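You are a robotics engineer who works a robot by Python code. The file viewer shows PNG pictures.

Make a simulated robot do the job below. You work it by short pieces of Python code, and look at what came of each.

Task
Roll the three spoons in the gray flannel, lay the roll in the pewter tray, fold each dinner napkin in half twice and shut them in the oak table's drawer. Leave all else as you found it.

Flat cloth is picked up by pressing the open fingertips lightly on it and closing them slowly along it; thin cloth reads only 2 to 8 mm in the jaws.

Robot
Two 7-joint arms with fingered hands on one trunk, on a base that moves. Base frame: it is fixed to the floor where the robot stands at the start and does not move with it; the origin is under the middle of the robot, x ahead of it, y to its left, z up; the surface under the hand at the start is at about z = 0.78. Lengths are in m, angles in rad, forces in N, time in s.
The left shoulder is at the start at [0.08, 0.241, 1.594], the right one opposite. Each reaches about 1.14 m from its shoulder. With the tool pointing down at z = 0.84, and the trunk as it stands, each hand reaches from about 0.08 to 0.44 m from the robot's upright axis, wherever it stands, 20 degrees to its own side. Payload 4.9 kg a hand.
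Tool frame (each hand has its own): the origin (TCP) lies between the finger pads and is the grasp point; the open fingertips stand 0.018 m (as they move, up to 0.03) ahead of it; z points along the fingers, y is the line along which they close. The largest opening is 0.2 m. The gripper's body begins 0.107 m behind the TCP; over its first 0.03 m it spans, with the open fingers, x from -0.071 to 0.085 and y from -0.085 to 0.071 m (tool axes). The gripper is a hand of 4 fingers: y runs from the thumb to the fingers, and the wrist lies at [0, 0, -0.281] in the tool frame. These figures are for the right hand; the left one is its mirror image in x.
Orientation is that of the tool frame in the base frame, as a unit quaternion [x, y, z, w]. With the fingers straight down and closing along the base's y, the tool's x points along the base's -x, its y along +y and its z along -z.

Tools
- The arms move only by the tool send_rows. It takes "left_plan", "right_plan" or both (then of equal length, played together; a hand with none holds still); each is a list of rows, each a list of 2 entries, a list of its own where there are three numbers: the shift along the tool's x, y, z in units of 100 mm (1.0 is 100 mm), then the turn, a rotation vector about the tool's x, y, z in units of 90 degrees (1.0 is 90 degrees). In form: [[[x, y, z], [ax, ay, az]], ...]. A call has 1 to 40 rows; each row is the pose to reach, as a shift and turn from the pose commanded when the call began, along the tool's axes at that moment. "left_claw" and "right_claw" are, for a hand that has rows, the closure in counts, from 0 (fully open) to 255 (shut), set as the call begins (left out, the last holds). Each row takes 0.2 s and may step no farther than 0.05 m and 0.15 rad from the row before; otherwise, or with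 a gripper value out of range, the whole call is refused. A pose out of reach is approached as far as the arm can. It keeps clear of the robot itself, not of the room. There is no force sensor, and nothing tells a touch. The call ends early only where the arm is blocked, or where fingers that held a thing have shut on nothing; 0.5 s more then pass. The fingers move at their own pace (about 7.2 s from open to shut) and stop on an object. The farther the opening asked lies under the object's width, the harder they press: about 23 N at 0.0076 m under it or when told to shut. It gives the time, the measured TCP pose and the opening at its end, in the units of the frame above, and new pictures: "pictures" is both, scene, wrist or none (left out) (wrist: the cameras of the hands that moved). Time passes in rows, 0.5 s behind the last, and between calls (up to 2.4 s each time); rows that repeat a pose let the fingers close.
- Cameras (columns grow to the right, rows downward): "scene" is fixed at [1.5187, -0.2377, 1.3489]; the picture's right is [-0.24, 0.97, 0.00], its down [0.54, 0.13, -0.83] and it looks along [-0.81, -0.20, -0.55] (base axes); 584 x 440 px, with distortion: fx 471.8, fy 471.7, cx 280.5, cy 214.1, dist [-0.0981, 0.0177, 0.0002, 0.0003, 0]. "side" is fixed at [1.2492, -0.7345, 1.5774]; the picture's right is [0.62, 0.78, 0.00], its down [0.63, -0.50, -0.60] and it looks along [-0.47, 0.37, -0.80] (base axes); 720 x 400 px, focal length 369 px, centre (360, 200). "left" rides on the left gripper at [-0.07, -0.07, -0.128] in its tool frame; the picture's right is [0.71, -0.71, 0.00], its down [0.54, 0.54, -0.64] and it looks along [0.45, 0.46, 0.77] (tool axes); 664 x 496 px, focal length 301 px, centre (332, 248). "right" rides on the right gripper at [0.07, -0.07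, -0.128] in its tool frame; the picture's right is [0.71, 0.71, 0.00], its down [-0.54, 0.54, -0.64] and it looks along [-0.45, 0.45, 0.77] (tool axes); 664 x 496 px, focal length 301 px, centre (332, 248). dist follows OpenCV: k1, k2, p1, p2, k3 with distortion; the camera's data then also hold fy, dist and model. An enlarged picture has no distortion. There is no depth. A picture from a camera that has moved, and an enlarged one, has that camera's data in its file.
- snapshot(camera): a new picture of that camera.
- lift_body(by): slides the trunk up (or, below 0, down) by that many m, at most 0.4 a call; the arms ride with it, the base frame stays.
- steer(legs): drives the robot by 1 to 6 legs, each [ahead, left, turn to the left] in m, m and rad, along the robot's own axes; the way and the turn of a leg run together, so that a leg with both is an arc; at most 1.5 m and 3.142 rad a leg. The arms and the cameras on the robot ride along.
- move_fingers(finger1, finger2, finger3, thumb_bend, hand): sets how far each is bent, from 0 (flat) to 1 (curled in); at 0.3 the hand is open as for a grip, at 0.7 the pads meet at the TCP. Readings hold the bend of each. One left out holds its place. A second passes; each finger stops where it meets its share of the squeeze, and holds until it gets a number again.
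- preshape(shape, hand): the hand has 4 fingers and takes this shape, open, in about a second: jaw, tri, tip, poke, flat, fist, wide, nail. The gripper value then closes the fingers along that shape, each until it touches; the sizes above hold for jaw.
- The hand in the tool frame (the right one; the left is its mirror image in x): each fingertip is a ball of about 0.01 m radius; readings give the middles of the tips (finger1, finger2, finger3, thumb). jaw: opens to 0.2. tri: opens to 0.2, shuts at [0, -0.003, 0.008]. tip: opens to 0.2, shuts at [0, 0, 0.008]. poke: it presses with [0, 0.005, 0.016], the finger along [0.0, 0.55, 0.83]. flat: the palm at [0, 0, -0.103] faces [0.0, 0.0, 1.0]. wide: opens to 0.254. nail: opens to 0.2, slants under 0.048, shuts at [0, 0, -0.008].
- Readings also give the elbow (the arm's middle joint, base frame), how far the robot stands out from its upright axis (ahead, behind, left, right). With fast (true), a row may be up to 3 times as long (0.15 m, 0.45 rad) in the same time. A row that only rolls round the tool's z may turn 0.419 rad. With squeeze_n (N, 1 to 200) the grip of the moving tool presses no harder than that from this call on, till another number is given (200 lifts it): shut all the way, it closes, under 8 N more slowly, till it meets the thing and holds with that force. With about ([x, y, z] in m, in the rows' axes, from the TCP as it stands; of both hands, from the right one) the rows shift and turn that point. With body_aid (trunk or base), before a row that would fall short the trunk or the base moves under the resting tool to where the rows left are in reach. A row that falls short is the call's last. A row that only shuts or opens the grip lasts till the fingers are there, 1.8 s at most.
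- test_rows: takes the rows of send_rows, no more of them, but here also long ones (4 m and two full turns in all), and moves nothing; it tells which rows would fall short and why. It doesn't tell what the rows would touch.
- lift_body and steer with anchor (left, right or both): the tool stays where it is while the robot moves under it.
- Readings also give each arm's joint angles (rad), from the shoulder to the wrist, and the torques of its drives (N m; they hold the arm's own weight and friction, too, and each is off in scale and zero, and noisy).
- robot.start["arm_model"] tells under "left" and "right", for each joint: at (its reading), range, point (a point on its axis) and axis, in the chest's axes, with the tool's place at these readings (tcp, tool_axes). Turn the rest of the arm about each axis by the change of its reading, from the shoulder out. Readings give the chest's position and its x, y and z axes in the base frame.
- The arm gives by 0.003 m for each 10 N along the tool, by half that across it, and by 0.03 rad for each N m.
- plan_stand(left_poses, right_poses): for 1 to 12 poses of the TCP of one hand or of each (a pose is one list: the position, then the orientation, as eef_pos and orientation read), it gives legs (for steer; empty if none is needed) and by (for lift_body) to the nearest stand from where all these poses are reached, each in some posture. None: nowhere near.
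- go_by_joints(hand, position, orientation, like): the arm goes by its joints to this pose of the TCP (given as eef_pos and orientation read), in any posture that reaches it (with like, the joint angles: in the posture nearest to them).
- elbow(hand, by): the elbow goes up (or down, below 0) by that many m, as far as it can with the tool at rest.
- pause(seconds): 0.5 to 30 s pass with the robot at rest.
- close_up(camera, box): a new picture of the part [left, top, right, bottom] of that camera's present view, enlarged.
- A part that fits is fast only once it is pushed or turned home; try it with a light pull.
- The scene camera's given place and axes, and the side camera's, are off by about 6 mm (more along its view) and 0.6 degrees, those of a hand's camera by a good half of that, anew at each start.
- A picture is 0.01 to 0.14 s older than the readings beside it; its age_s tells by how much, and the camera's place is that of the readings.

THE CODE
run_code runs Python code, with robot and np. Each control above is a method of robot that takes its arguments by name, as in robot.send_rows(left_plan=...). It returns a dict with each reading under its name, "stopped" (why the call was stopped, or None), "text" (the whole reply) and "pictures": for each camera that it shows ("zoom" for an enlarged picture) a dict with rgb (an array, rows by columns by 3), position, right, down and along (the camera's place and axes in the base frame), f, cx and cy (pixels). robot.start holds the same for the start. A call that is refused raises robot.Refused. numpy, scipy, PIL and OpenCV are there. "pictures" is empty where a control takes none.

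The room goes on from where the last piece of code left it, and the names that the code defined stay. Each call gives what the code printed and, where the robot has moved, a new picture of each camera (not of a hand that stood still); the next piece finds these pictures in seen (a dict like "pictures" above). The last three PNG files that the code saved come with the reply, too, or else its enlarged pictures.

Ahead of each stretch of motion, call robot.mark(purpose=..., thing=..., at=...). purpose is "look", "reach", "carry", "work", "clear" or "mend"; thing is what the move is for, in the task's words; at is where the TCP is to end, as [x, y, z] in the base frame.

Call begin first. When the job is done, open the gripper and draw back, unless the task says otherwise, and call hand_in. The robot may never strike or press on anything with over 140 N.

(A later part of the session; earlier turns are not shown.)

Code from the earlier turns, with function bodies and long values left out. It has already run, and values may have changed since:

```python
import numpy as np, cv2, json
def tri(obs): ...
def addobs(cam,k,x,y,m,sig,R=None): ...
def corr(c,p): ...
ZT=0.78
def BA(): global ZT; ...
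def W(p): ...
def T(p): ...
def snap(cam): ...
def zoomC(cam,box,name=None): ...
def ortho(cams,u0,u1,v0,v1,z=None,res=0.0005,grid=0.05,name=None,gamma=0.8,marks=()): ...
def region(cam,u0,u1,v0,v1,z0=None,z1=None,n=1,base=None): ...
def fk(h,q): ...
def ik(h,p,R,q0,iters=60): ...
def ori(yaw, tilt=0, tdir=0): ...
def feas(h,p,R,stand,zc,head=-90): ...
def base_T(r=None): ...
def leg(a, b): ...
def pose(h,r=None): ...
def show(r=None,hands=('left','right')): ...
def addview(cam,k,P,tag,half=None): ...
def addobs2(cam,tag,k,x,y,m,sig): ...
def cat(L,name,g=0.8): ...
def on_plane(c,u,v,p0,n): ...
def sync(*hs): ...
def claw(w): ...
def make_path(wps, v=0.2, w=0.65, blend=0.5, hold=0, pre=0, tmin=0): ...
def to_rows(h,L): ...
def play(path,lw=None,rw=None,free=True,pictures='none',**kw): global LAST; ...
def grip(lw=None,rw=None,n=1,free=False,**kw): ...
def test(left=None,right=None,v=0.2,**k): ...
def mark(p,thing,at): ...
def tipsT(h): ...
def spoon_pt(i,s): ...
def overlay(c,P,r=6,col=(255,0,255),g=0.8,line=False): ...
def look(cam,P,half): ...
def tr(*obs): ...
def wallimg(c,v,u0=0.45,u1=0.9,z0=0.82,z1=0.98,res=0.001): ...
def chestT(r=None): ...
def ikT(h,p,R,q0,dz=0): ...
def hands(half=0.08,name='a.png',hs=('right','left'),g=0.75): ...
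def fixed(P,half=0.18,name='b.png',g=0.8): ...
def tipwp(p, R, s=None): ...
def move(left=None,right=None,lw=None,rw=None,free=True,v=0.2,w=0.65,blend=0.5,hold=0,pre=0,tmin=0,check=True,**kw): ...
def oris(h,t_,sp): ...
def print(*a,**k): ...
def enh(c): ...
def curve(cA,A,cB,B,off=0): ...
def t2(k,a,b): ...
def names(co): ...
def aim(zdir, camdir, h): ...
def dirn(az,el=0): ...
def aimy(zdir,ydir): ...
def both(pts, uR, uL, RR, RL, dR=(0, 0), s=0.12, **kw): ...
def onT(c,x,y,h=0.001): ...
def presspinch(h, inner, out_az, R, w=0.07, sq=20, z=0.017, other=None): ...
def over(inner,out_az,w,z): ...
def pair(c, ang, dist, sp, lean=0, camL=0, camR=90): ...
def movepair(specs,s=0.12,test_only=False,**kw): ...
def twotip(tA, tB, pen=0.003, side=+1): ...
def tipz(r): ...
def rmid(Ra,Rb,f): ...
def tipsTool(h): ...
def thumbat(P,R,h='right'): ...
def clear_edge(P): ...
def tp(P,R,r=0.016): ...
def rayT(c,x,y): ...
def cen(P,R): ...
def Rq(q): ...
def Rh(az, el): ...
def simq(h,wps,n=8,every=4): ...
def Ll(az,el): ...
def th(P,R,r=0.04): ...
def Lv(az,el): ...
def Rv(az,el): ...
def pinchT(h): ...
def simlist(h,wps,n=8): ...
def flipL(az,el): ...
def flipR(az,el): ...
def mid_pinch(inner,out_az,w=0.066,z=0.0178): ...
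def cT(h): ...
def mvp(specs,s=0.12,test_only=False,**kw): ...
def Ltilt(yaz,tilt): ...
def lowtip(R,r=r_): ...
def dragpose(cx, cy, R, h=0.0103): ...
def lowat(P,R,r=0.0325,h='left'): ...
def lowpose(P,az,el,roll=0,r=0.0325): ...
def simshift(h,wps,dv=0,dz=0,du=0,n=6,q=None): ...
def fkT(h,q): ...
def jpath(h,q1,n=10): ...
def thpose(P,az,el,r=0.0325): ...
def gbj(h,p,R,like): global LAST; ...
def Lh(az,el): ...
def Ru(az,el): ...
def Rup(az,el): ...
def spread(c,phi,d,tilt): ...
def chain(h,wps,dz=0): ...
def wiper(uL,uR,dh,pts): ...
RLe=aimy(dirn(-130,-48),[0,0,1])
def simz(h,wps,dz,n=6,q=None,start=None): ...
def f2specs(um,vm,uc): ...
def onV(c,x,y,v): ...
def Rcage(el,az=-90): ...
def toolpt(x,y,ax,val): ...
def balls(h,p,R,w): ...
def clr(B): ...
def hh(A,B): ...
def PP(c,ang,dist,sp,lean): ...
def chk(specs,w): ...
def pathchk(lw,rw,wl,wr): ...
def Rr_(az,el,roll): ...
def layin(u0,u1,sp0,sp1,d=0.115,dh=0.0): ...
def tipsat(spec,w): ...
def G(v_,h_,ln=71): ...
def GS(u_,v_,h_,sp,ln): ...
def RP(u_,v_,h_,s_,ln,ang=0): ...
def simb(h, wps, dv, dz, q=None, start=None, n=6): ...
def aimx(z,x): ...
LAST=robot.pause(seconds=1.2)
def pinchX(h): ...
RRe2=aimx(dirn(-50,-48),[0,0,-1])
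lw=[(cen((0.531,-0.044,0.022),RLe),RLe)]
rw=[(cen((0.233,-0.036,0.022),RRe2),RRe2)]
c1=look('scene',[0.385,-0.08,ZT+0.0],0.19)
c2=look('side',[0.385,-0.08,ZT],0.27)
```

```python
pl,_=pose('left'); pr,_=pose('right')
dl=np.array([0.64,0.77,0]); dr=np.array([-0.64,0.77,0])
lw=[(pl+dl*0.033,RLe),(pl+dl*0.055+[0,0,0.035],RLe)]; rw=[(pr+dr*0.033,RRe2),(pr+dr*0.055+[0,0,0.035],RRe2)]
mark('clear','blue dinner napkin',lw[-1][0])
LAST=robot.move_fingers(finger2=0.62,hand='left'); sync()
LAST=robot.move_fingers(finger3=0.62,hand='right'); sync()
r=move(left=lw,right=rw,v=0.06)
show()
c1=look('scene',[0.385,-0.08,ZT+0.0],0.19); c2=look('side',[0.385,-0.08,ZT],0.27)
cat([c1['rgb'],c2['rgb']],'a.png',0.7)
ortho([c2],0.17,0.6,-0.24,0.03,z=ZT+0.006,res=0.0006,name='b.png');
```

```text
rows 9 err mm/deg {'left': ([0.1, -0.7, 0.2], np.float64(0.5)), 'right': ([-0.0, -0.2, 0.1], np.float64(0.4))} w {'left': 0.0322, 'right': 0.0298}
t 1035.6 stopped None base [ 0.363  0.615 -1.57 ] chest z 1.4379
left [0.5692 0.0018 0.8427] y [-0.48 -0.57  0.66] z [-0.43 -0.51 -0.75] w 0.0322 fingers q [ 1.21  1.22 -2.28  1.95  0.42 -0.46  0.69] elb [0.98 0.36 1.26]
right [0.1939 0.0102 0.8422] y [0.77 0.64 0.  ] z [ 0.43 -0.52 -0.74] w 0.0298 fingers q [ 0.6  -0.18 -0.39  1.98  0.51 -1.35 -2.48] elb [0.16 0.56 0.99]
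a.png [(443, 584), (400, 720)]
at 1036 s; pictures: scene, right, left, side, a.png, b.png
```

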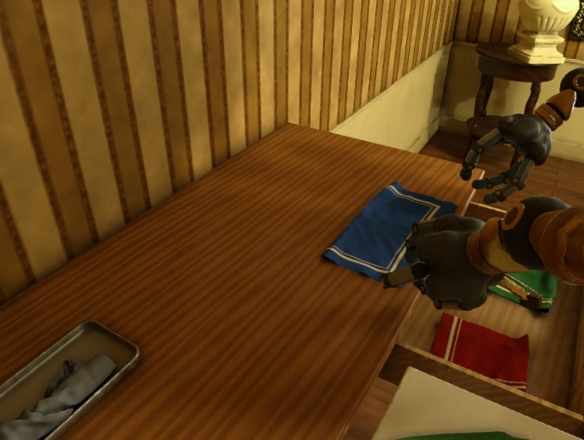

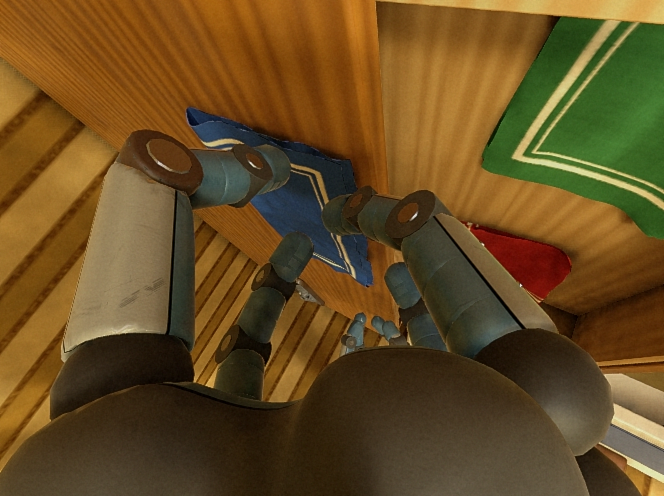

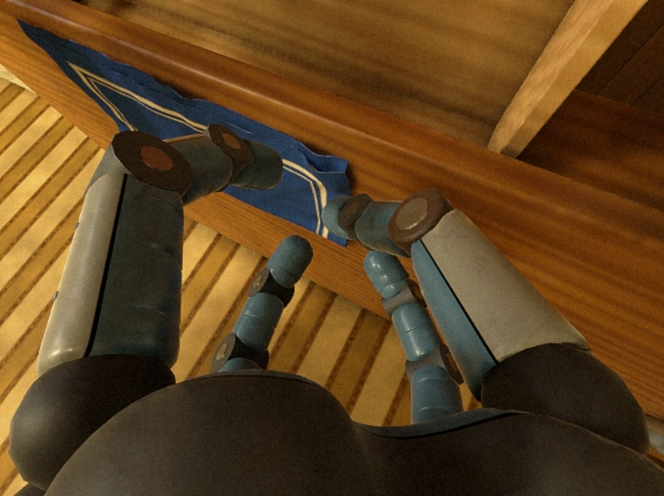

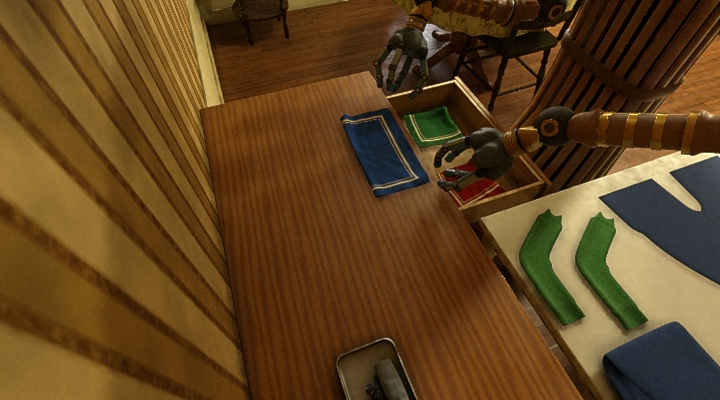

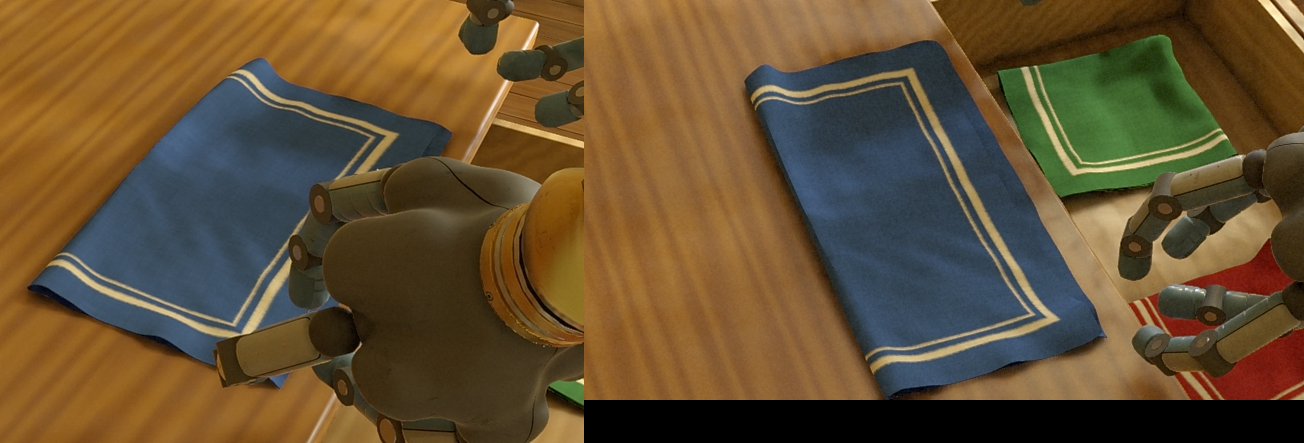

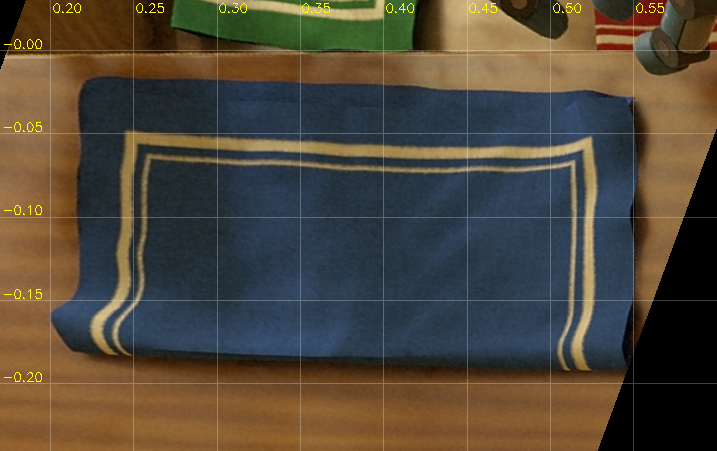

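```python
print(robot.start['arm_model']['right']['range']); print(robot.start['arm_model']['left']['range'])
um=0.383; hem=-0.022; fold=-0.187
sL,eL=mid_pinch((um+0.001,hem-0.026),90,z=0.0182); sR,eR=mid_pinch((um-0.002,fold+0.016+0.018),-90)
print(sL,eL,sR,eR)
def liftspec(vc=-0.10,d=0.125,uc=0.383):
    return [([uc,vc,ZT+0.035],90,d,(24,10),0),([uc,vc,ZT+0.075],90,d,(18,14),0),([uc,vc,ZT+0.15],70,d,(16,16),0),([uc,vc+0.01,ZT+0.205],35,d,(16,16),3),([uc,vc+0.02,ZT+0.205],0,d,(16,16),8)]
def dnspec(u1=0.385,d=0.125,sp=(16,16)):
    return [([u1,v_,ZT+h_],0,d,sp,ln) for v_,h_,ln in [(0.026,0.2,10),(0.026,0.06,10),(0.034,0.032,11),(0.072,0.006,14),(0.118,-0.036,18),(0.155,-0.066,20),(0.18,-0.08,22)]]
for camR in (90,180,270):
  for dz in (-0.12,):
    R0=aim([0,0,-1],dirn(camR+90),'right')
    wps=[(sR+[-0.08,0,0.09],R0),(sR,R0)]+[pair(*x,camL=0,camR=camR)[1] for x in liftspec()]
    o,e=simz('right',wps,dz); print(camR,dz,e); print(o)
    for dv in (0,0.13):
        o2,e=simb('right',[pair(*x,camL=0,camR=camR)[1] for x in dnspec()],dv,dz,q=o[-1,:7],start=(wps[-1][0]+[0,dv,0],wps[-1][1])); print('dv',dv,e); print(o2[[0,-1]])
R0=ori(-135)
wps=[(sL+[0.05,0,0.07],R0),(sL,R0)]+[pair(*x,camL=0,camR=90)[0] for x in liftspec()]
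o,e=simz('left',wps,-0.12); print('left',e); print(o)
for dv in (0,0.13):
    o2,e=simb('left',[pair(*x,camL=0,camR=90)[0] for x in dnspec()],dv,-0.12,q=o[-1,:7],start=(wps[-1][0]+[0,dv,0],wps[-1][1])); print('dv',dv,e); print(o2[[0,-1]])
print(np.round(aim([0,0,-1],dirn(90),'left')-ori(-135),3))
```

```text
[[-1.8675, 1.8675], [-1.15192, 2.16421], [-2.56563, 2.56563], [0.03491, 2.56563], [-2.86234, 2.86234], [-2.00713, 2.00713], [-3.00197, 3.00197]]
[[-1.8675, 1.8675], [-1.15192, 2.16421], [-2.56563, 2.56563], [0.03491, 2.56563], [-2.86234, 2.86234], [-2.00713, 2.00713], [-3.00197, 3.00197]]
[ 0.384      -0.01759441  0.79739145] [ 0.384      -0.0385      0.79739145] [ 0.381      -0.18340559  0.79699145] [ 0.381      -0.1625      0.79699145]
90 -0.12 0.0005
[[ 0.09  0.86 -0.61  1.22  0.49 -1.94 -1.83  0.12  0.17  1.05]
 [-0.06  0.86 -0.63  0.98  0.47 -1.72 -1.78  0.17  0.17  1.05]
 [-0.1   0.95 -0.58  0.84  0.56 -1.84 -1.81  0.19  0.15  1.09]
 [-0.12  1.02 -0.56  0.77  0.6  -1.91 -1.82  0.2   0.14  1.12]
 [ 0.06  1.09 -0.78  0.95  0.94 -1.98 -1.35  0.13  0.12  1.14]
 [ 0.29  0.98 -0.82  1.41  1.06 -1.98 -0.6   0.05  0.15  1.09]
 [ 0.4   0.77 -0.82  1.83  0.84 -1.98  0.03  0.03  0.22  1.02]]
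dv 0 0.0005
[[ 0.62  0.72 -1.09  2.16  0.9  -1.98  0.25 -0.02  0.26  0.99]
 [ 1.58  0.61 -2.46  2.23  0.2  -1.28  0.21 -0.11  0.51  0.93]]
dv 0.13 0.0005
[[ 0.4   0.78 -0.82  1.79  0.81 -1.92 -0.    0.03  0.21  1.02]
 [ 0.87 -0.23 -0.99  1.99  0.05 -1.46 -0.75  0.21  0.56  0.88]]
180 -0.12 0.0396
[[ 0.35  1.51 -1.84  1.27  1.57 -1.29 -2.97  0.01  0.1   1.28]
 [ 0.15  1.4  -1.91  1.05  1.57 -1.18 -2.97  0.1   0.09  1.23]
 [ 0.16  1.36 -1.77  1.04  1.57 -1.37 -2.97  0.1   0.1   1.22]
 [ 0.17  1.37 -1.66  1.04  1.57 -1.5  -2.97  0.1   0.1   1.22]
 [ 0.2   1.37 -1.49  0.95  1.61 -1.65 -2.82  0.08  0.09  1.23]
 [ 0.49  1.36 -1.44  1.41  1.6  -1.53 -2.06 -0.04  0.13  1.23]
 [ 0.68  1.32 -1.49  1.83  1.34 -1.4  -1.24 -0.11  0.17  1.21]]
dv 0 0.0005
[[ 0.79  1.28 -1.56  2.16  1.23 -1.43 -1.03 -0.15  0.2   1.19]
 [ 1.09  0.92 -2.37  2.23  0.23 -1.18 -0.86 -0.16  0.35  1.02]]
dv 0.13 0.0004
[[ 0.66  1.31 -1.49  1.79  1.31 -1.37 -1.27 -0.11  0.16  1.21]
 [ 0.97  0.91 -2.08  1.99  0.47 -1.09 -1.07 -0.13  0.31  1.03]]
270 -0.12 0.034
[[ 0.1   0.87 -0.62  1.22  0.5  -1.93  1.32  0.12  0.17  1.05]
 [-0.05  0.87 -0.64  0.98  0.48 -1.72  1.37  0.17  0.17  1.05]
 [-0.1   0.95 -0.59  0.84  0.57 -1.84  1.34  0.19  0.15  1.09]
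 [-0.12  1.03 -0.57  0.77  0.61 -1.91  1.33  0.2   0.14  1.12]
 [ 0.06  1.09 -0.78  0.95  0.94 -1.98  1.79  0.13  0.12  1.14]
 [ 0.29  0.98 -0.82  1.41  1.06 -1.98  2.54  0.05  0.15  1.09]
 [ 0.3   0.65 -0.62  1.83  0.7  -1.98  2.97  0.06  0.24  0.98]]
dv 0 0.0689
[[ 0.59  0.42 -0.89  2.18  0.66 -1.93  2.97  0.04  0.34  0.92]
 [ 0.54 -0.55 -0.62  2.23 -0.01 -1.39  2.25  0.25  0.7   0.92]]
dv 0.13 0.0401
[[ 0.31  0.69 -0.65  1.78  0.7  -1.93  2.97  0.06  0.23  0.99]
 [ 0.49 -0.15 -0.7   1.99  0.11 -1.45  2.51  0.16  0.55  0.87]]
left 0.0005
[[ 0.44  1.7  -2.09  1.79  1.6  -1.04  0.51  0.77  0.12  1.36]
 [ 0.31  1.58 -2.14  1.66  1.53 -1.01  0.56  0.71  0.1   1.3 ]
 [ 0.3   1.66 -2.23  1.92  0.91 -1.02  1.13  0.71  0.1   1.33]
 [ 0.32  1.73 -2.17  1.91  1.16 -0.98  0.97  0.72  0.1   1.37]
 [ 0.44  1.89 -2.11  1.97  1.36 -0.85  0.47  0.76  0.13  1.44]
 [ 0.59  1.96 -2.03  1.96  1.63 -0.77 -0.43  0.81  0.17  1.47]
 [ 0.65  1.85 -1.95  1.84  1.76 -0.83 -1.29  0.84  0.17  1.42]]
dv 0 0.0004
[[ 0.72  1.95 -2.    2.18  1.52 -0.7  -0.95  0.86  0.2   1.47]
 [ 0.84  1.23 -2.47  2.25  0.19 -1.02 -0.44  0.9   0.24  1.14]]
dv 0.13 0.0005
[[ 0.63  1.84 -1.97  1.8   1.75 -0.81 -1.31  0.84  0.16  1.42]
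 [ 0.76  1.3  -2.3   2.01  0.46 -0.82 -0.61  0.88  0.21  1.17]]
[[-0.  0.  0.]
 [ 0.  0.  0.]
 [ 0. -0.  0.]]
at 1036 s; pictures: none, as the robot has not moved
```

```python
def PP(c,ang,dist,sp,lean): return pair(c,ang,dist,sp,lean,camL=0,camR=90)
chk(liftspec(),0.004)
for ln in (22,14,8):
    for w_ in (0.004,0.03):
        chk([([0.385,0.155,ZT-0.066],0,0.13,(16,16),ln),([0.385,0.18,ZT-0.08],0,0.13,(16,16),ln),([0.385,0.203,ZT-0.068],0,0.13,(16,16),ln),([0.385,0.213,ZT-0.035],0,0.13,(16,16),ln)],w_)
chk([([0.385,0.026,ZT+0.05],0,0.13,(16,16),10),([0.385,0.072,ZT+0.006],0,0.13,(16,16),12)],0.004)
```

```text
[ 0.383 -0.1    0.035] (24, 10) 0 L {'top': 20} R {'top': 22} hh 51
[ 0.383 -0.1    0.075] (18, 14) 0 L {} R {} hh 48
[ 0.383 -0.1    0.15 ] (16, 16) 0 L {} R {} hh 48
[ 0.383 -0.09   0.205] (16, 16) 3 L {} R {} hh 48
[ 0.383 -0.08   0.205] (16, 16) 8 L {} R {} hh 48
[ 0.385  0.155 -0.066] (16, 16) 22 L {} R {} hh 53
[ 0.385  0.18  -0.08 ] (16, 16) 22 L {'front': 25, 'floor': 17} R {'front': 18, 'floor': 17} hh 53
[ 0.385  0.203 -0.068] (16, 16) 22 L {'front': 7} R {'front': 7} hh 53
[ 0.385  0.213 -0.035] (16, 16) 22 L {'front': 11} R {'front': 11} hh 53
[ 0.385  0.155 -0.066] (16, 16) 22 L {} R {} hh 41
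[ 0.385  0.18  -0.08 ] (16, 16) 22 L {'front': 22, 'floor': 12} R {'front': 18, 'floor': 12} hh 41
[ 0.385  0.203 -0.068] (16, 16) 22 L {'front': 1, 'floor': 24} R {'front': 1, 'floor': 24} hh 41
[ 0.385  0.213 -0.035] (16, 16) 22 L {'front': 5} R {'front': 5} hh 41
[ 0.385  0.155 -0.066] (16, 16) 14 L {} R {} hh 53
[ 0.385  0.18  -0.08 ] (16, 16) 14 L {'floor': 18} R {'floor': 18} hh 53
[ 0.385  0.203 -0.068] (16, 16) 14 L {'front': 17} R {'front': 17} hh 53
[ 0.385  0.213 -0.035] (16, 16) 14 L {'front': 19} R {'front': 19} hh 53
[ 0.385  0.155 -0.066] (16, 16) 14 L {} R {} hh 41
[ 0.385  0.18  -0.08 ] (16, 16) 14 L {'floor': 14} R {'floor': 14} hh 41
[ 0.385  0.203 -0.068] (16, 16) 14 L {'front': 11} R {'front': 11} hh 41
[ 0.385  0.213 -0.035] (16, 16) 14 L {'front': 13} R {'front': 13} hh 41
[ 0.385  0.155 -0.066] (16, 16) 8 L {} R {} hh 53
[ 0.385  0.18  -0.08 ] (16, 16) 8 L {'floor': 19} R {'floor': 19} hh 53
[ 0.385  0.203 -0.068] (16, 16) 8 L {'front': 23} R {'front': 23} hh 53
[ 0.385  0.213 -0.035] (16, 16) 8 L {} R {} hh 53
[ 0.385  0.155 -0.066] (16, 16) 8 L {} R {} hh 41
[ 0.385  0.18  -0.08 ] (16, 16) 8 L {'floor': 16} R {'floor': 16} hh 41
[ 0.385  0.203 -0.068] (16, 16) 8 L {'front': 17} R {'front': 17} hh 41
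[ 0.385  0.213 -0.035] (16, 16) 8 L {'front': 20} R {'front': 20} hh 41
[0.385 0.026 0.05 ] (16, 16) 10 L {} R {} hh 53
[0.385 0.072 0.006] (16, 16) 12 L {} R {} hh 53
at 1036 s; pictures: none, as the robot has not moved
```

```python
sL,eL=mid_pinch((0.384,-0.049),90,z=0.0182)
RLp=ori(-135); RRp=ori(45)
lw=[(sL+[0,0,0.15],RLp)]; rw=[(np.array([0.335,-0.19,ZT+0.195]),RRp)]
pathchk(lw,rw,0.066,0.066); test(left=lw,right=rw)
mark('reach','blue dinner napkin: midline for the second fold',sL)
r=move(left=lw,right=rw,lw=0.066,rw=0.066,v=0.2)
LAST=robot.lift_body(by=-0.12); sync(); show()
print(np.round(tipsT('left'),4)); print(np.round(tipsT('right'),4))
```

```text
N 10 {'L top': (27, 0), 'R top': (29, 0), 'hh': (3, 6)}
TEST 10 every row is in reach
left fingertips at the last pose, as now bent (base frame): [[0.69, -0.075, 0.939], [0.685, -0.131, 0.939], [0.73, -0.155, 0.939], [0.718, -0.114, 0.94]]
right fingertips at the last pose, as now bent (base frame): [[0.609, -0.26, 0.969], [0.669, -0.237, 0.966], [0.625, -0.292, 0.965], [0.572, -0.285, 0.966]]
rows 10 err mm/deg {'left': ([0.5, 1.0, -0.4], np.float64(0.2)), 'right': ([0.0, 0.2, -0.1], np.float64(0.3))} w {'left': 0.0657, 'right': 0.0657}
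t 1040.7 stopped None base [ 0.363  0.615 -1.57 ] chest z 1.318
left [ 0.3846 -0.0174  0.8278] y [-0.71 -0.71  0.  ] z [ 0. -0. -1.] w 0.0657 jaw q [ 0.38  1.55 -2.02  1.72  1.47 -1.13  0.58] elb [0.74 0.11 1.29]
right [ 0.3355 -0.189   0.8547] y [ 0.71  0.71 -0.01] z [-0. -0. -1.] w 0.0657 jaw q [ 0.04  0.86 -0.64  1.15  0.49 -1.87 -1.79] elb [0.13 0.17 1.05]
[[ 0.3544  0.0125  0.8198]
 [ 0.3545 -0.0469  0.8195]
 [ 0.4143 -0.048   0.8198]
 [ 0.415   0.0127  0.8188]]
[[ 0.305  -0.1592  0.8466]
 [ 0.3663 -0.1589  0.847 ]
 [ 0.3652 -0.2188  0.8465]
 [ 0.3044 -0.2198  0.8471]]
at 1041 s; pictures: scene, right, left, side
```

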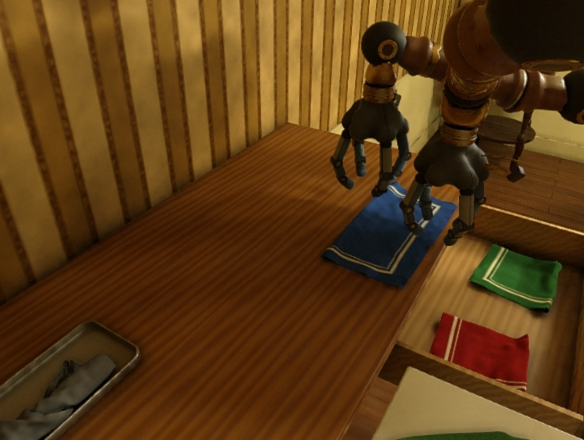

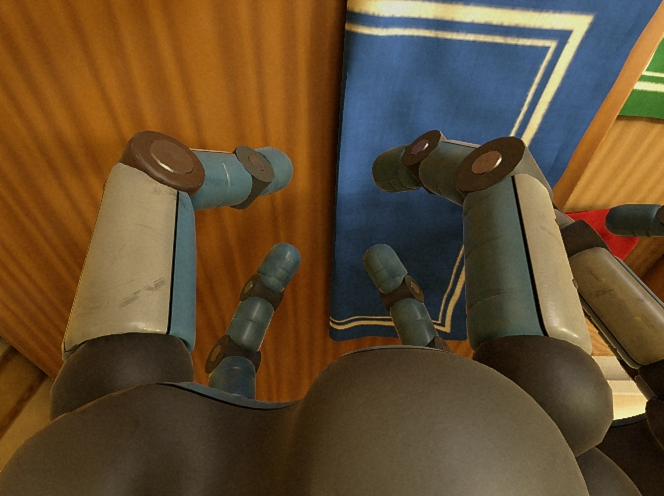

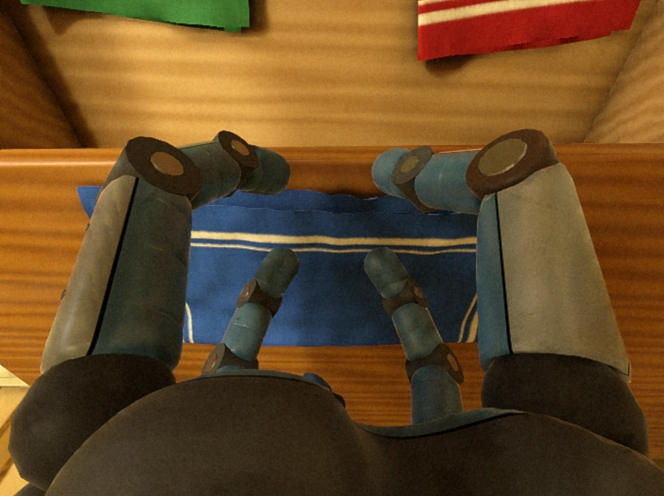

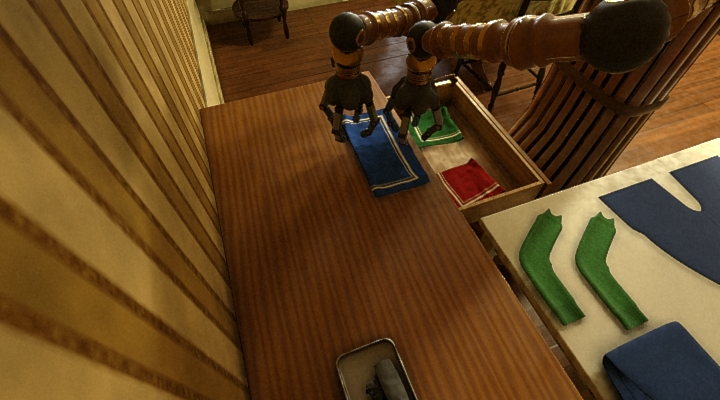

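```python
cl=snap('left'); cr=snap('right')
onT(cl,332,193,0.003); onT(cl,332,211,0.005); onT(cl,78,186,0.003); onT(cr,335,220,0.004); onT(cr,330,338,0.005)
ortho([cl],0.19,0.58,-0.22,0.03,z=ZT+0.005,res=0.0005,name='a.png',marks=[(0.354,-0.049),(0.414,-0.049),(0.354,0.012),(0.414,0.012)]);
```

```text
[ 0.3847 -0.0195]
[ 0.3846 -0.0321]
[ 0.2217 -0.0139]
[ 0.3776 -0.1865]
[ 0.5459 -0.1907]
at 1041 s; pictures: a.png
```

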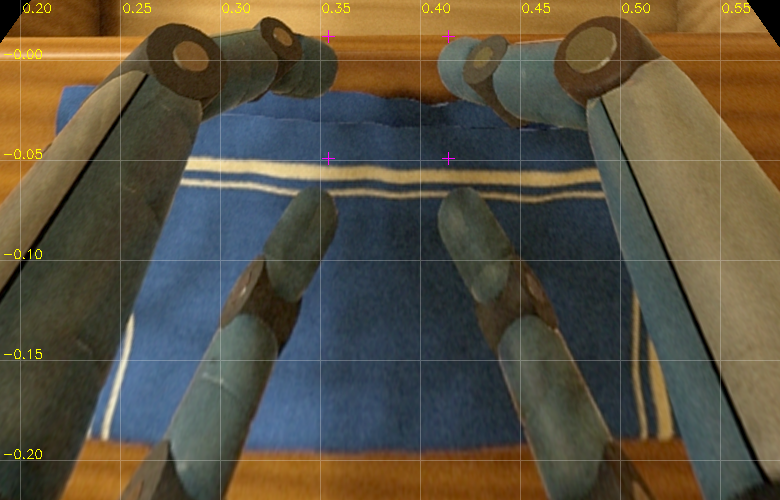

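```python
sL,eL=mid_pinch((0.384,-0.050),90,z=0.0182)
mark('reach','blue dinner napkin: hem end of the midline',eL)
r=move(left=[(sL,RLp)],v=0.05)
r=move(left=[(eL,RLp)],lw=0,tmin=2.2,hold=2,squeeze_n=20)
show(); print(np.round(np.array(tipsT('left'))-[0,0,ZT],4))
c1=look('scene',[0.385,-0.08,ZT+0.0],0.19); c2=look('side',[0.385,-0.08,ZT],0.27)
cat([c1['rgb'],c2['rgb']],'a.png',0.7)
```

```text
rows 6 err mm/deg {'left': ([-0.3, -1.3, 2.0], np.float64(0.5))} w {'left': 0.066}
rows 13 err mm/deg {'left': ([-1.5, 2.0, 4.2], np.float64(0.8))} w {'left': 0.0}
t 1047.7 stopped None base [ 0.363  0.615 -1.57 ] chest z 1.3179
left [ 0.3825 -0.0385  0.8016] y [-0.71 -0.71 -0.01] z [-0.    0.01 -1.  ] w 0.0 jaw q [ 0.35  1.5  -2.03  1.61  1.48 -1.12  0.5 ] elb [0.73 0.11 1.27]
right [ 0.3352 -0.1891  0.8546] y [ 0.71  0.71 -0.01] z [-0. -0. -1.] w 0.0657 jaw q [ 0.04  0.87 -0.64  1.14  0.49 -1.86 -1.79] elb [0.13 0.17 1.05]
[[ 0.3768 -0.036   0.0124]
 [ 0.3749 -0.0481  0.0138]
 [ 0.3938 -0.0456  0.016 ]
 [ 0.3889 -0.032   0.0124]]
a.png [(443, 584), (400, 720)]
at 1048 s; pictures: scene, left, side, a.png
```

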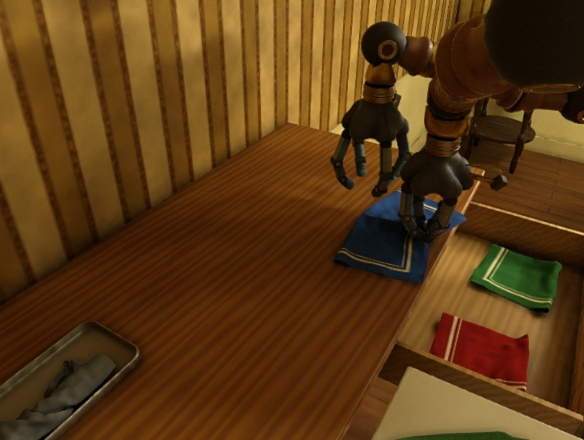

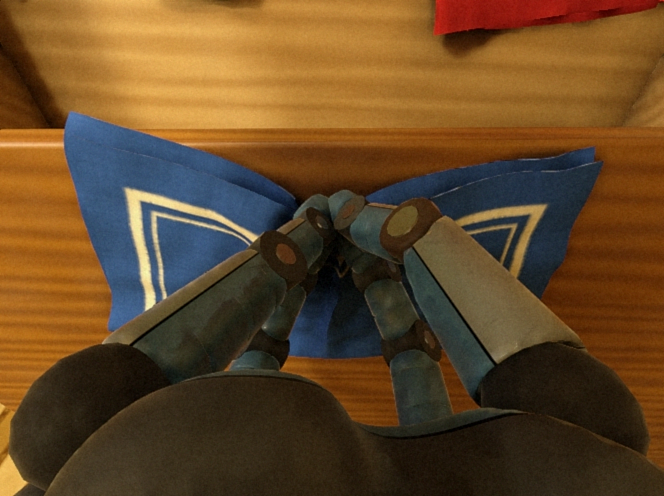

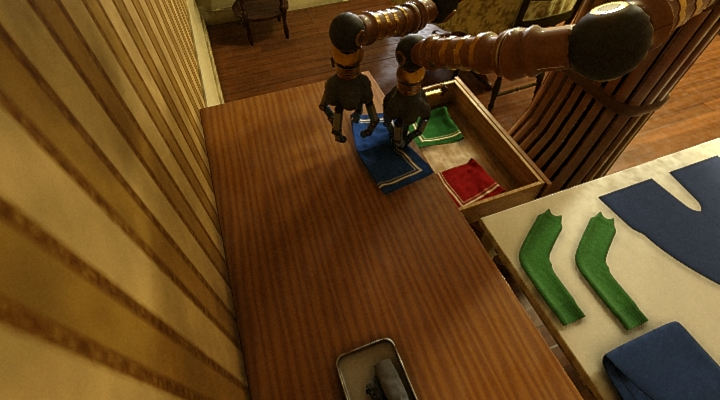

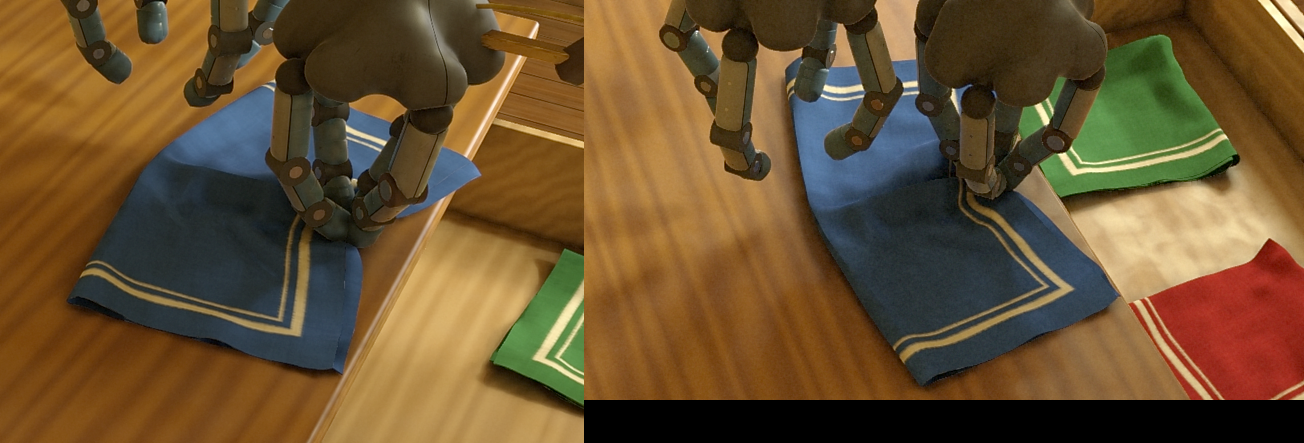

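```python
pLh=np.array([0.383,-0.041,ZT+0.021])
wl=pair(pLh,90,0.0,(28,0),0)[0]
print(np.round(wl[1][:,2],2))
mark('work','blue dinner napkin: second fold',wl[0])
r=move(left=[wl],v=0.1)
show(); print(np.round(np.array(tipsT('left'))-[0,0,ZT],4))
cr=snap('right'); cl=snap('left')
c1=look('scene',[0.385,-0.08,ZT+0.0],0.19); c2=look('side',[0.385,-0.08,ZT],0.27)
cat([c1['rgb'],c2['rgb']],'a.png',0.7)
ortho([cr],0.19,0.58,-0.24,0.03,z=ZT+0.005,res=0.0005,name='b.png'); ortho([c2],0.19,0.58,-0.24,0.03,z=ZT+0.005,res=0.0005,name='c.png');
```

```text
[-0.   -0.47 -0.88]
rows 7 err mm/deg {'left': ([0.7, 0.3, -3.6], np.float64(0.4))} w {'left': 0.0}
t 1049.8 stopped None base [ 0.363  0.615 -1.568] chest z 1.3189
left [ 0.3837 -0.037   0.8037] y [-0.71 -0.62  0.33] z [ 0.01 -0.47 -0.88] w 0.0 jaw q [ 0.36  1.52 -2.17  1.94  0.74 -1.16  1.14] elb [0.73 0.11 1.27]
right [ 0.3356 -0.1893  0.8546] y [ 0.71  0.71 -0.01] z [-0. -0. -1.] w 0.0657 jaw q [ 0.04  0.87 -0.64  1.14  0.49 -1.86 -1.79] elb [0.13 0.17 1.06]
[[ 0.3777 -0.0405  0.0136]
 [ 0.3762 -0.0495  0.0215]
 [ 0.3945 -0.0457  0.0223]
 [ 0.3889 -0.0362  0.0131]]
a.png [(443, 584), (400, 720)]
at 1050 s; pictures: scene, left, side, a.png, b.png, c.png
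```

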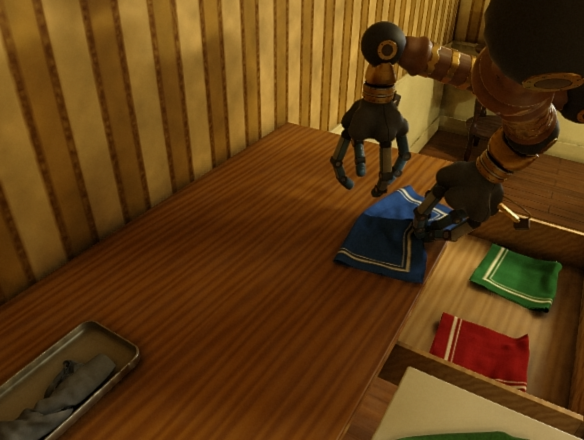

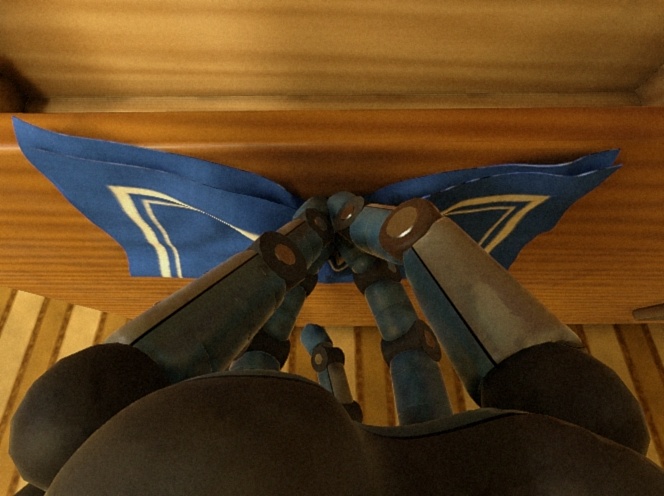

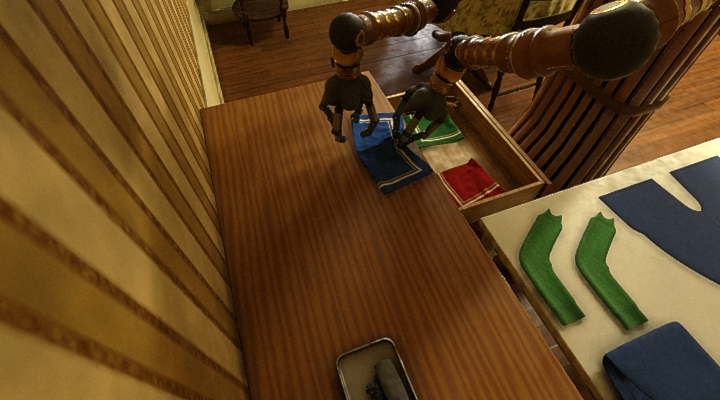

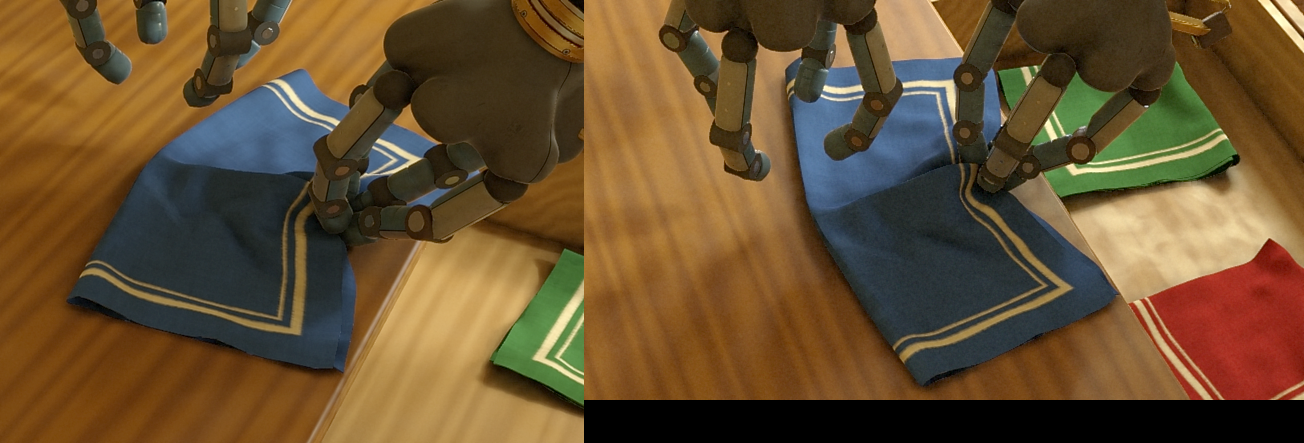

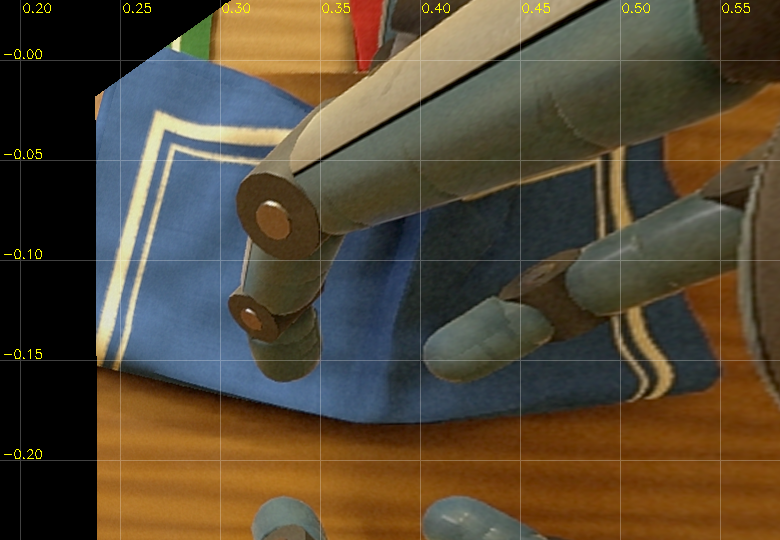

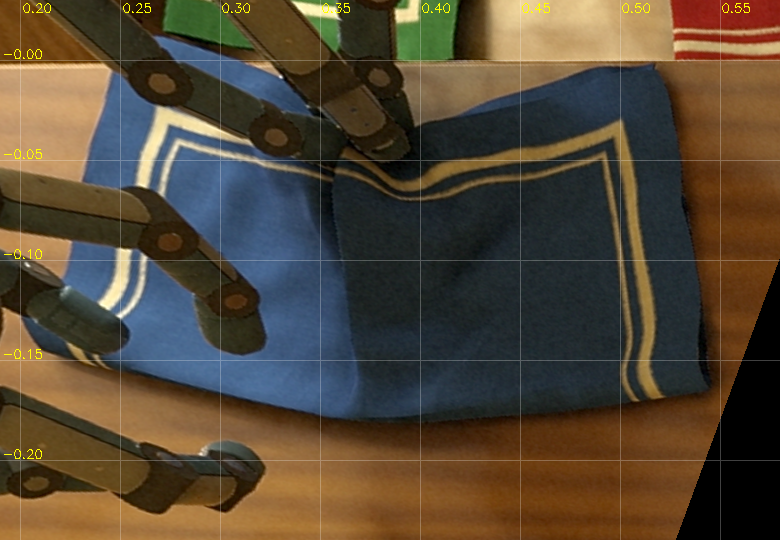

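```python
sR,eR=mid_pinch((0.381,-0.162),-90)
rw=[(sR+[0,0,0.028],RRp),(sR,RRp,0.05)]
pathchk(None,rw,0.004,0.066); test(right=rw)
print(hh(balls('left',*pose('left'),0.004),balls('right',eR,RRp,0.004)))
mark('reach','blue dinner napkin: folded end of the midline',eR)
r=move(right=rw,v=0.1)
r=move(right=[(eR,RRp)],rw=0,tmin=2.2,hold=2,squeeze_n=20)
show(); print(np.round(np.array(tipsT('right'))-[0,0,ZT],4))
c1=look('scene',[0.385,-0.08,ZT+0.0],0.19); c2=look('side',[0.385,-0.08,ZT],0.27)
cat([c1['rgb'],c2['rgb']],'a.png',0.7)
```

```text
N 7 {'L top': (2, 0), 'R top': (-1, 6)}
TEST 7 every row is in reach
right fingertips at the last pose, as now bent (base frame): [[0.635, -0.245, 0.789], [0.692, -0.264, 0.789], [0.673, -0.321, 0.789], [0.615, -0.302, 0.789]]
0.05205885438640513
rows 9 err mm/deg {'right': ([0.5, -0.8, 2.6], np.float64(0.4))} w {'right': 0.0657}
rows 13 err mm/deg {'right': ([0.3, -2.2, 5.6], np.float64(0.7))} w {'right': 0.0}
t 1057.5 stopped None base [ 0.363  0.615 -1.57 ] chest z 1.3191
left [ 0.3837 -0.0371  0.8037] y [-0.71 -0.62  0.33] z [ 0.01 -0.47 -0.88] w 0.0 jaw q [ 0.36  1.52 -2.17  1.94  0.73 -1.16  1.14] elb [0.73 0.11 1.27]
right [ 0.3813 -0.1737  0.8026] y [ 0.71  0.71 -0.01] z [-0.   -0.01 -1.  ] w 0.0 jaw q [-0.03  0.83 -0.65  1.08  0.46 -1.76 -1.75] elb [0.16 0.18 1.04]
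[[ 0.3729 -0.1625  0.0125]
 [ 0.3916 -0.1626  0.0139]
 [ 0.3882 -0.1768  0.0107]
 [ 0.3757 -0.179   0.0114]]
a.png [(443, 584), (400, 720)]
at 1058 s; pictures: scene, right, side, a.png
```

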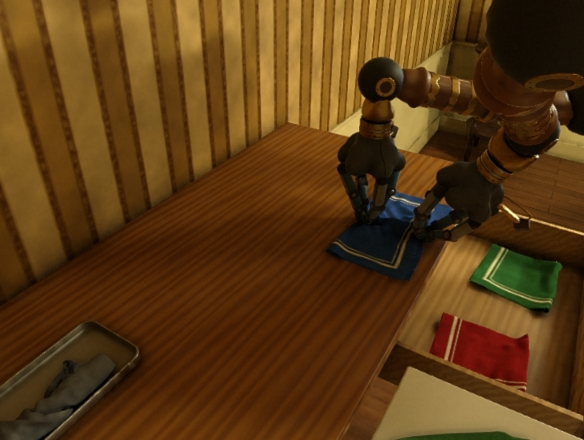

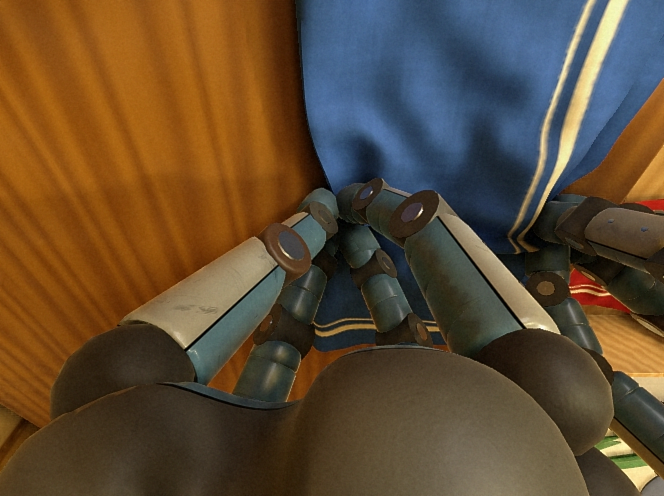

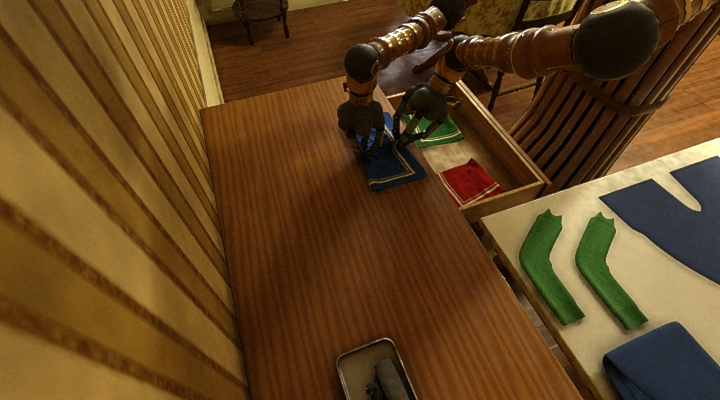

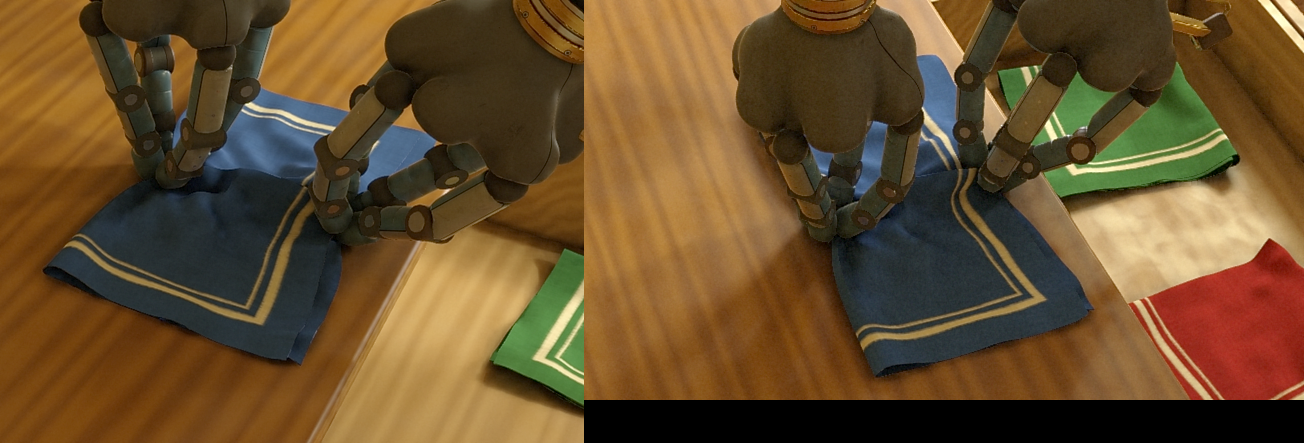

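```python
sp=[([0.383,-0.106,ZT+0.04],90,0.130,(26,6),0),([0.383,-0.106,ZT+0.08],90,0.131,(20,12),0),([0.383,-0.106,ZT+0.13],88,0.132,(17,15),0)]
chk(sp,0.004); mvp(sp,test_only=True)
mark('work','blue dinner napkin: second fold',PP(*sp[-1])[0][0])
r=mvp(sp,s=0.08)
show()
c1=look('scene',[0.385,-0.10,ZT+0.06],0.19); c2=look('side',[0.385,-0.10,ZT+0.06],0.27)
cat([c1['rgb'],c2['rgb']],'a.png',0.7)
```

```text
[ 0.383 -0.106  0.04 ] (26, 6) 0 L {'top': 25} R {} hh 55
[ 0.383 -0.106  0.08 ] (20, 12) 0 L {} R {} hh 55
[ 0.383 -0.106  0.13 ] (17, 15) 0 L {} R {} hh 55
TEST 6 every row is in reach
left fingertips at the last pose, as now bent (base frame): [[0.7, -0.137, 0.902], [0.696, -0.146, 0.909], [0.714, -0.149, 0.91], [0.713, -0.137, 0.902]]
right fingertips at the last pose, as now bent (base frame): [[0.656, -0.248, 0.901], [0.673, -0.254, 0.902], [0.666, -0.265, 0.896], [0.653, -0.264, 0.895]]
rows 10 err mm/deg {'left': ([1.0, -0.9, -3.2], np.float64(0.6)), 'right': ([-0.2, 1.3, -8.9], np.float64(0.7))} w {'left': 0.0, 'right': 0.0}
t 1060.2 stopped None base [ 0.363  0.615 -1.57 ] chest z 1.3184
left [ 0.3863 -0.0386  0.9136] y [-0.73 -0.65  0.21] z [-0.01 -0.3  -0.95] w 0.0 jaw q [ 0.43  1.71 -2.    1.97  1.2  -1.12  0.85] elb [0.76 0.11 1.36]
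right [ 0.3804 -0.1728  0.908 ] y [0.73 0.65 0.18] z [ 0.    0.27 -0.96] w 0.0 jaw q [-0.12  1.07 -0.55  0.79  0.63 -2.   -1.76] elb [0.19 0.13 1.14]
a.png [(443, 584), (400, 720)]
at 1060 s; pictures: scene, right, left, side, a.png
```

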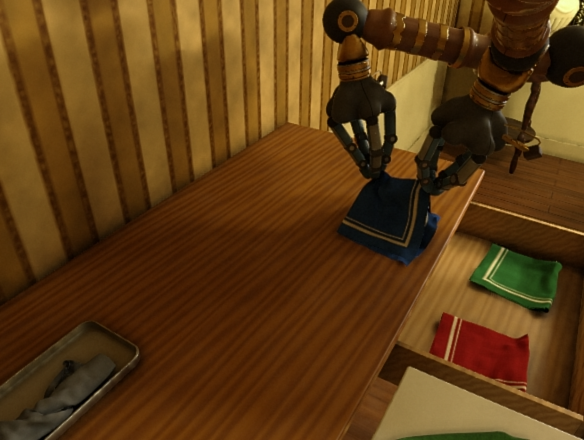

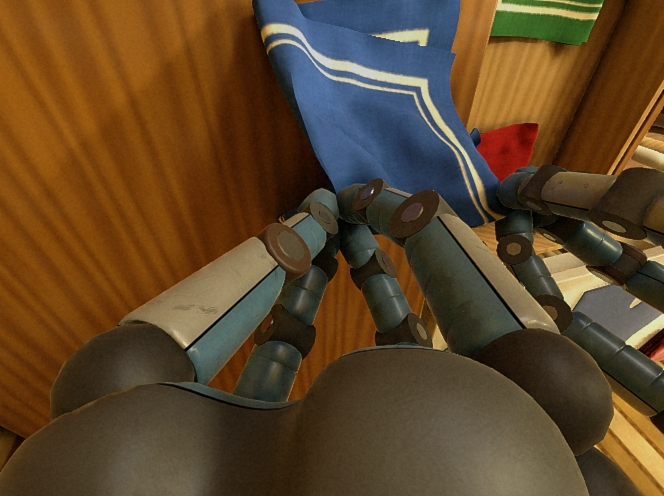

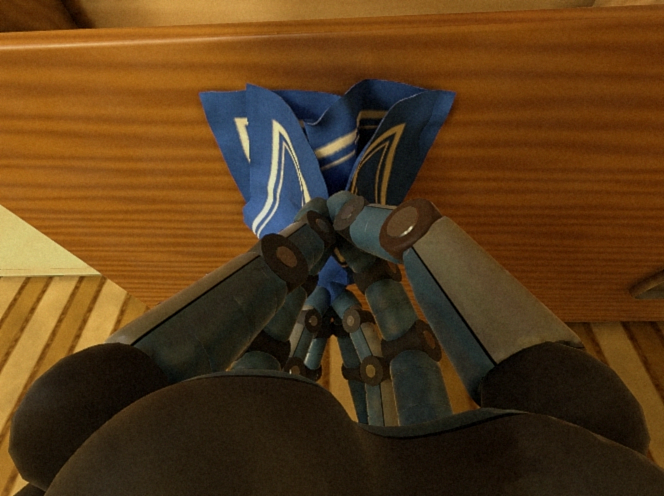

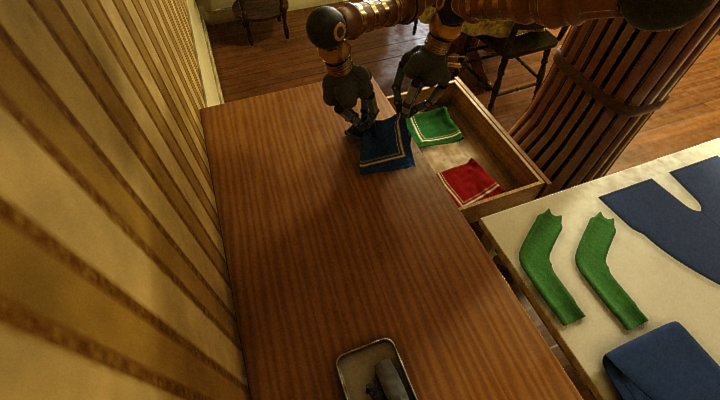

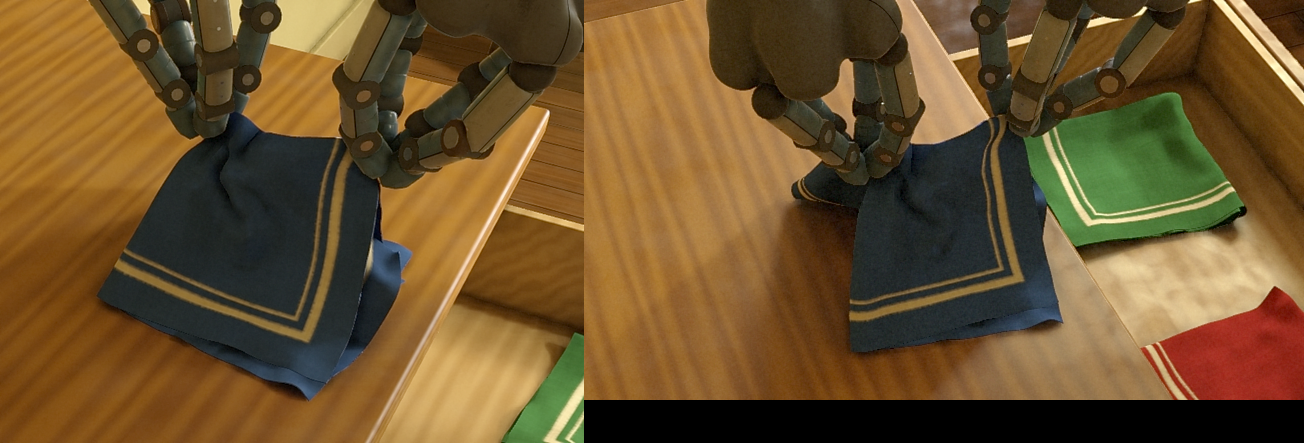

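```python
z1=zoomC('left',[170,50,490,290]); z2=zoomC('right',[220,0,560,254])
cat([z1['rgb'],z2['rgb']],'a.png',0.7)
c1=look('scene',[0.385,-0.05,ZT+0.06],0.11); c2=look('side',[0.385,-0.07,ZT+0.05],0.16)
cat([c1['rgb'],c2['rgb']],'b.png',0.6)
print(np.round(np.array(tipsT('left'))-[0,0,ZT],4)); print(np.round(np.array(tipsT('right'))-[0,0,ZT],4))
```

```text
a.png [(496, 664), (496, 664)]
b.png [(443, 584), (400, 720)]
[[ 0.3803 -0.0399  0.1231]
 [ 0.3796 -0.0502  0.1302]
 [ 0.3974 -0.0472  0.1303]
 [ 0.393  -0.0355  0.123 ]]
[[ 0.3724 -0.1586  0.1215]
 [ 0.3911 -0.1602  0.1232]
 [ 0.3881 -0.1714  0.1167]
 [ 0.3746 -0.1746  0.1163]]
at 1060 s; pictures: a.png, b.png
```

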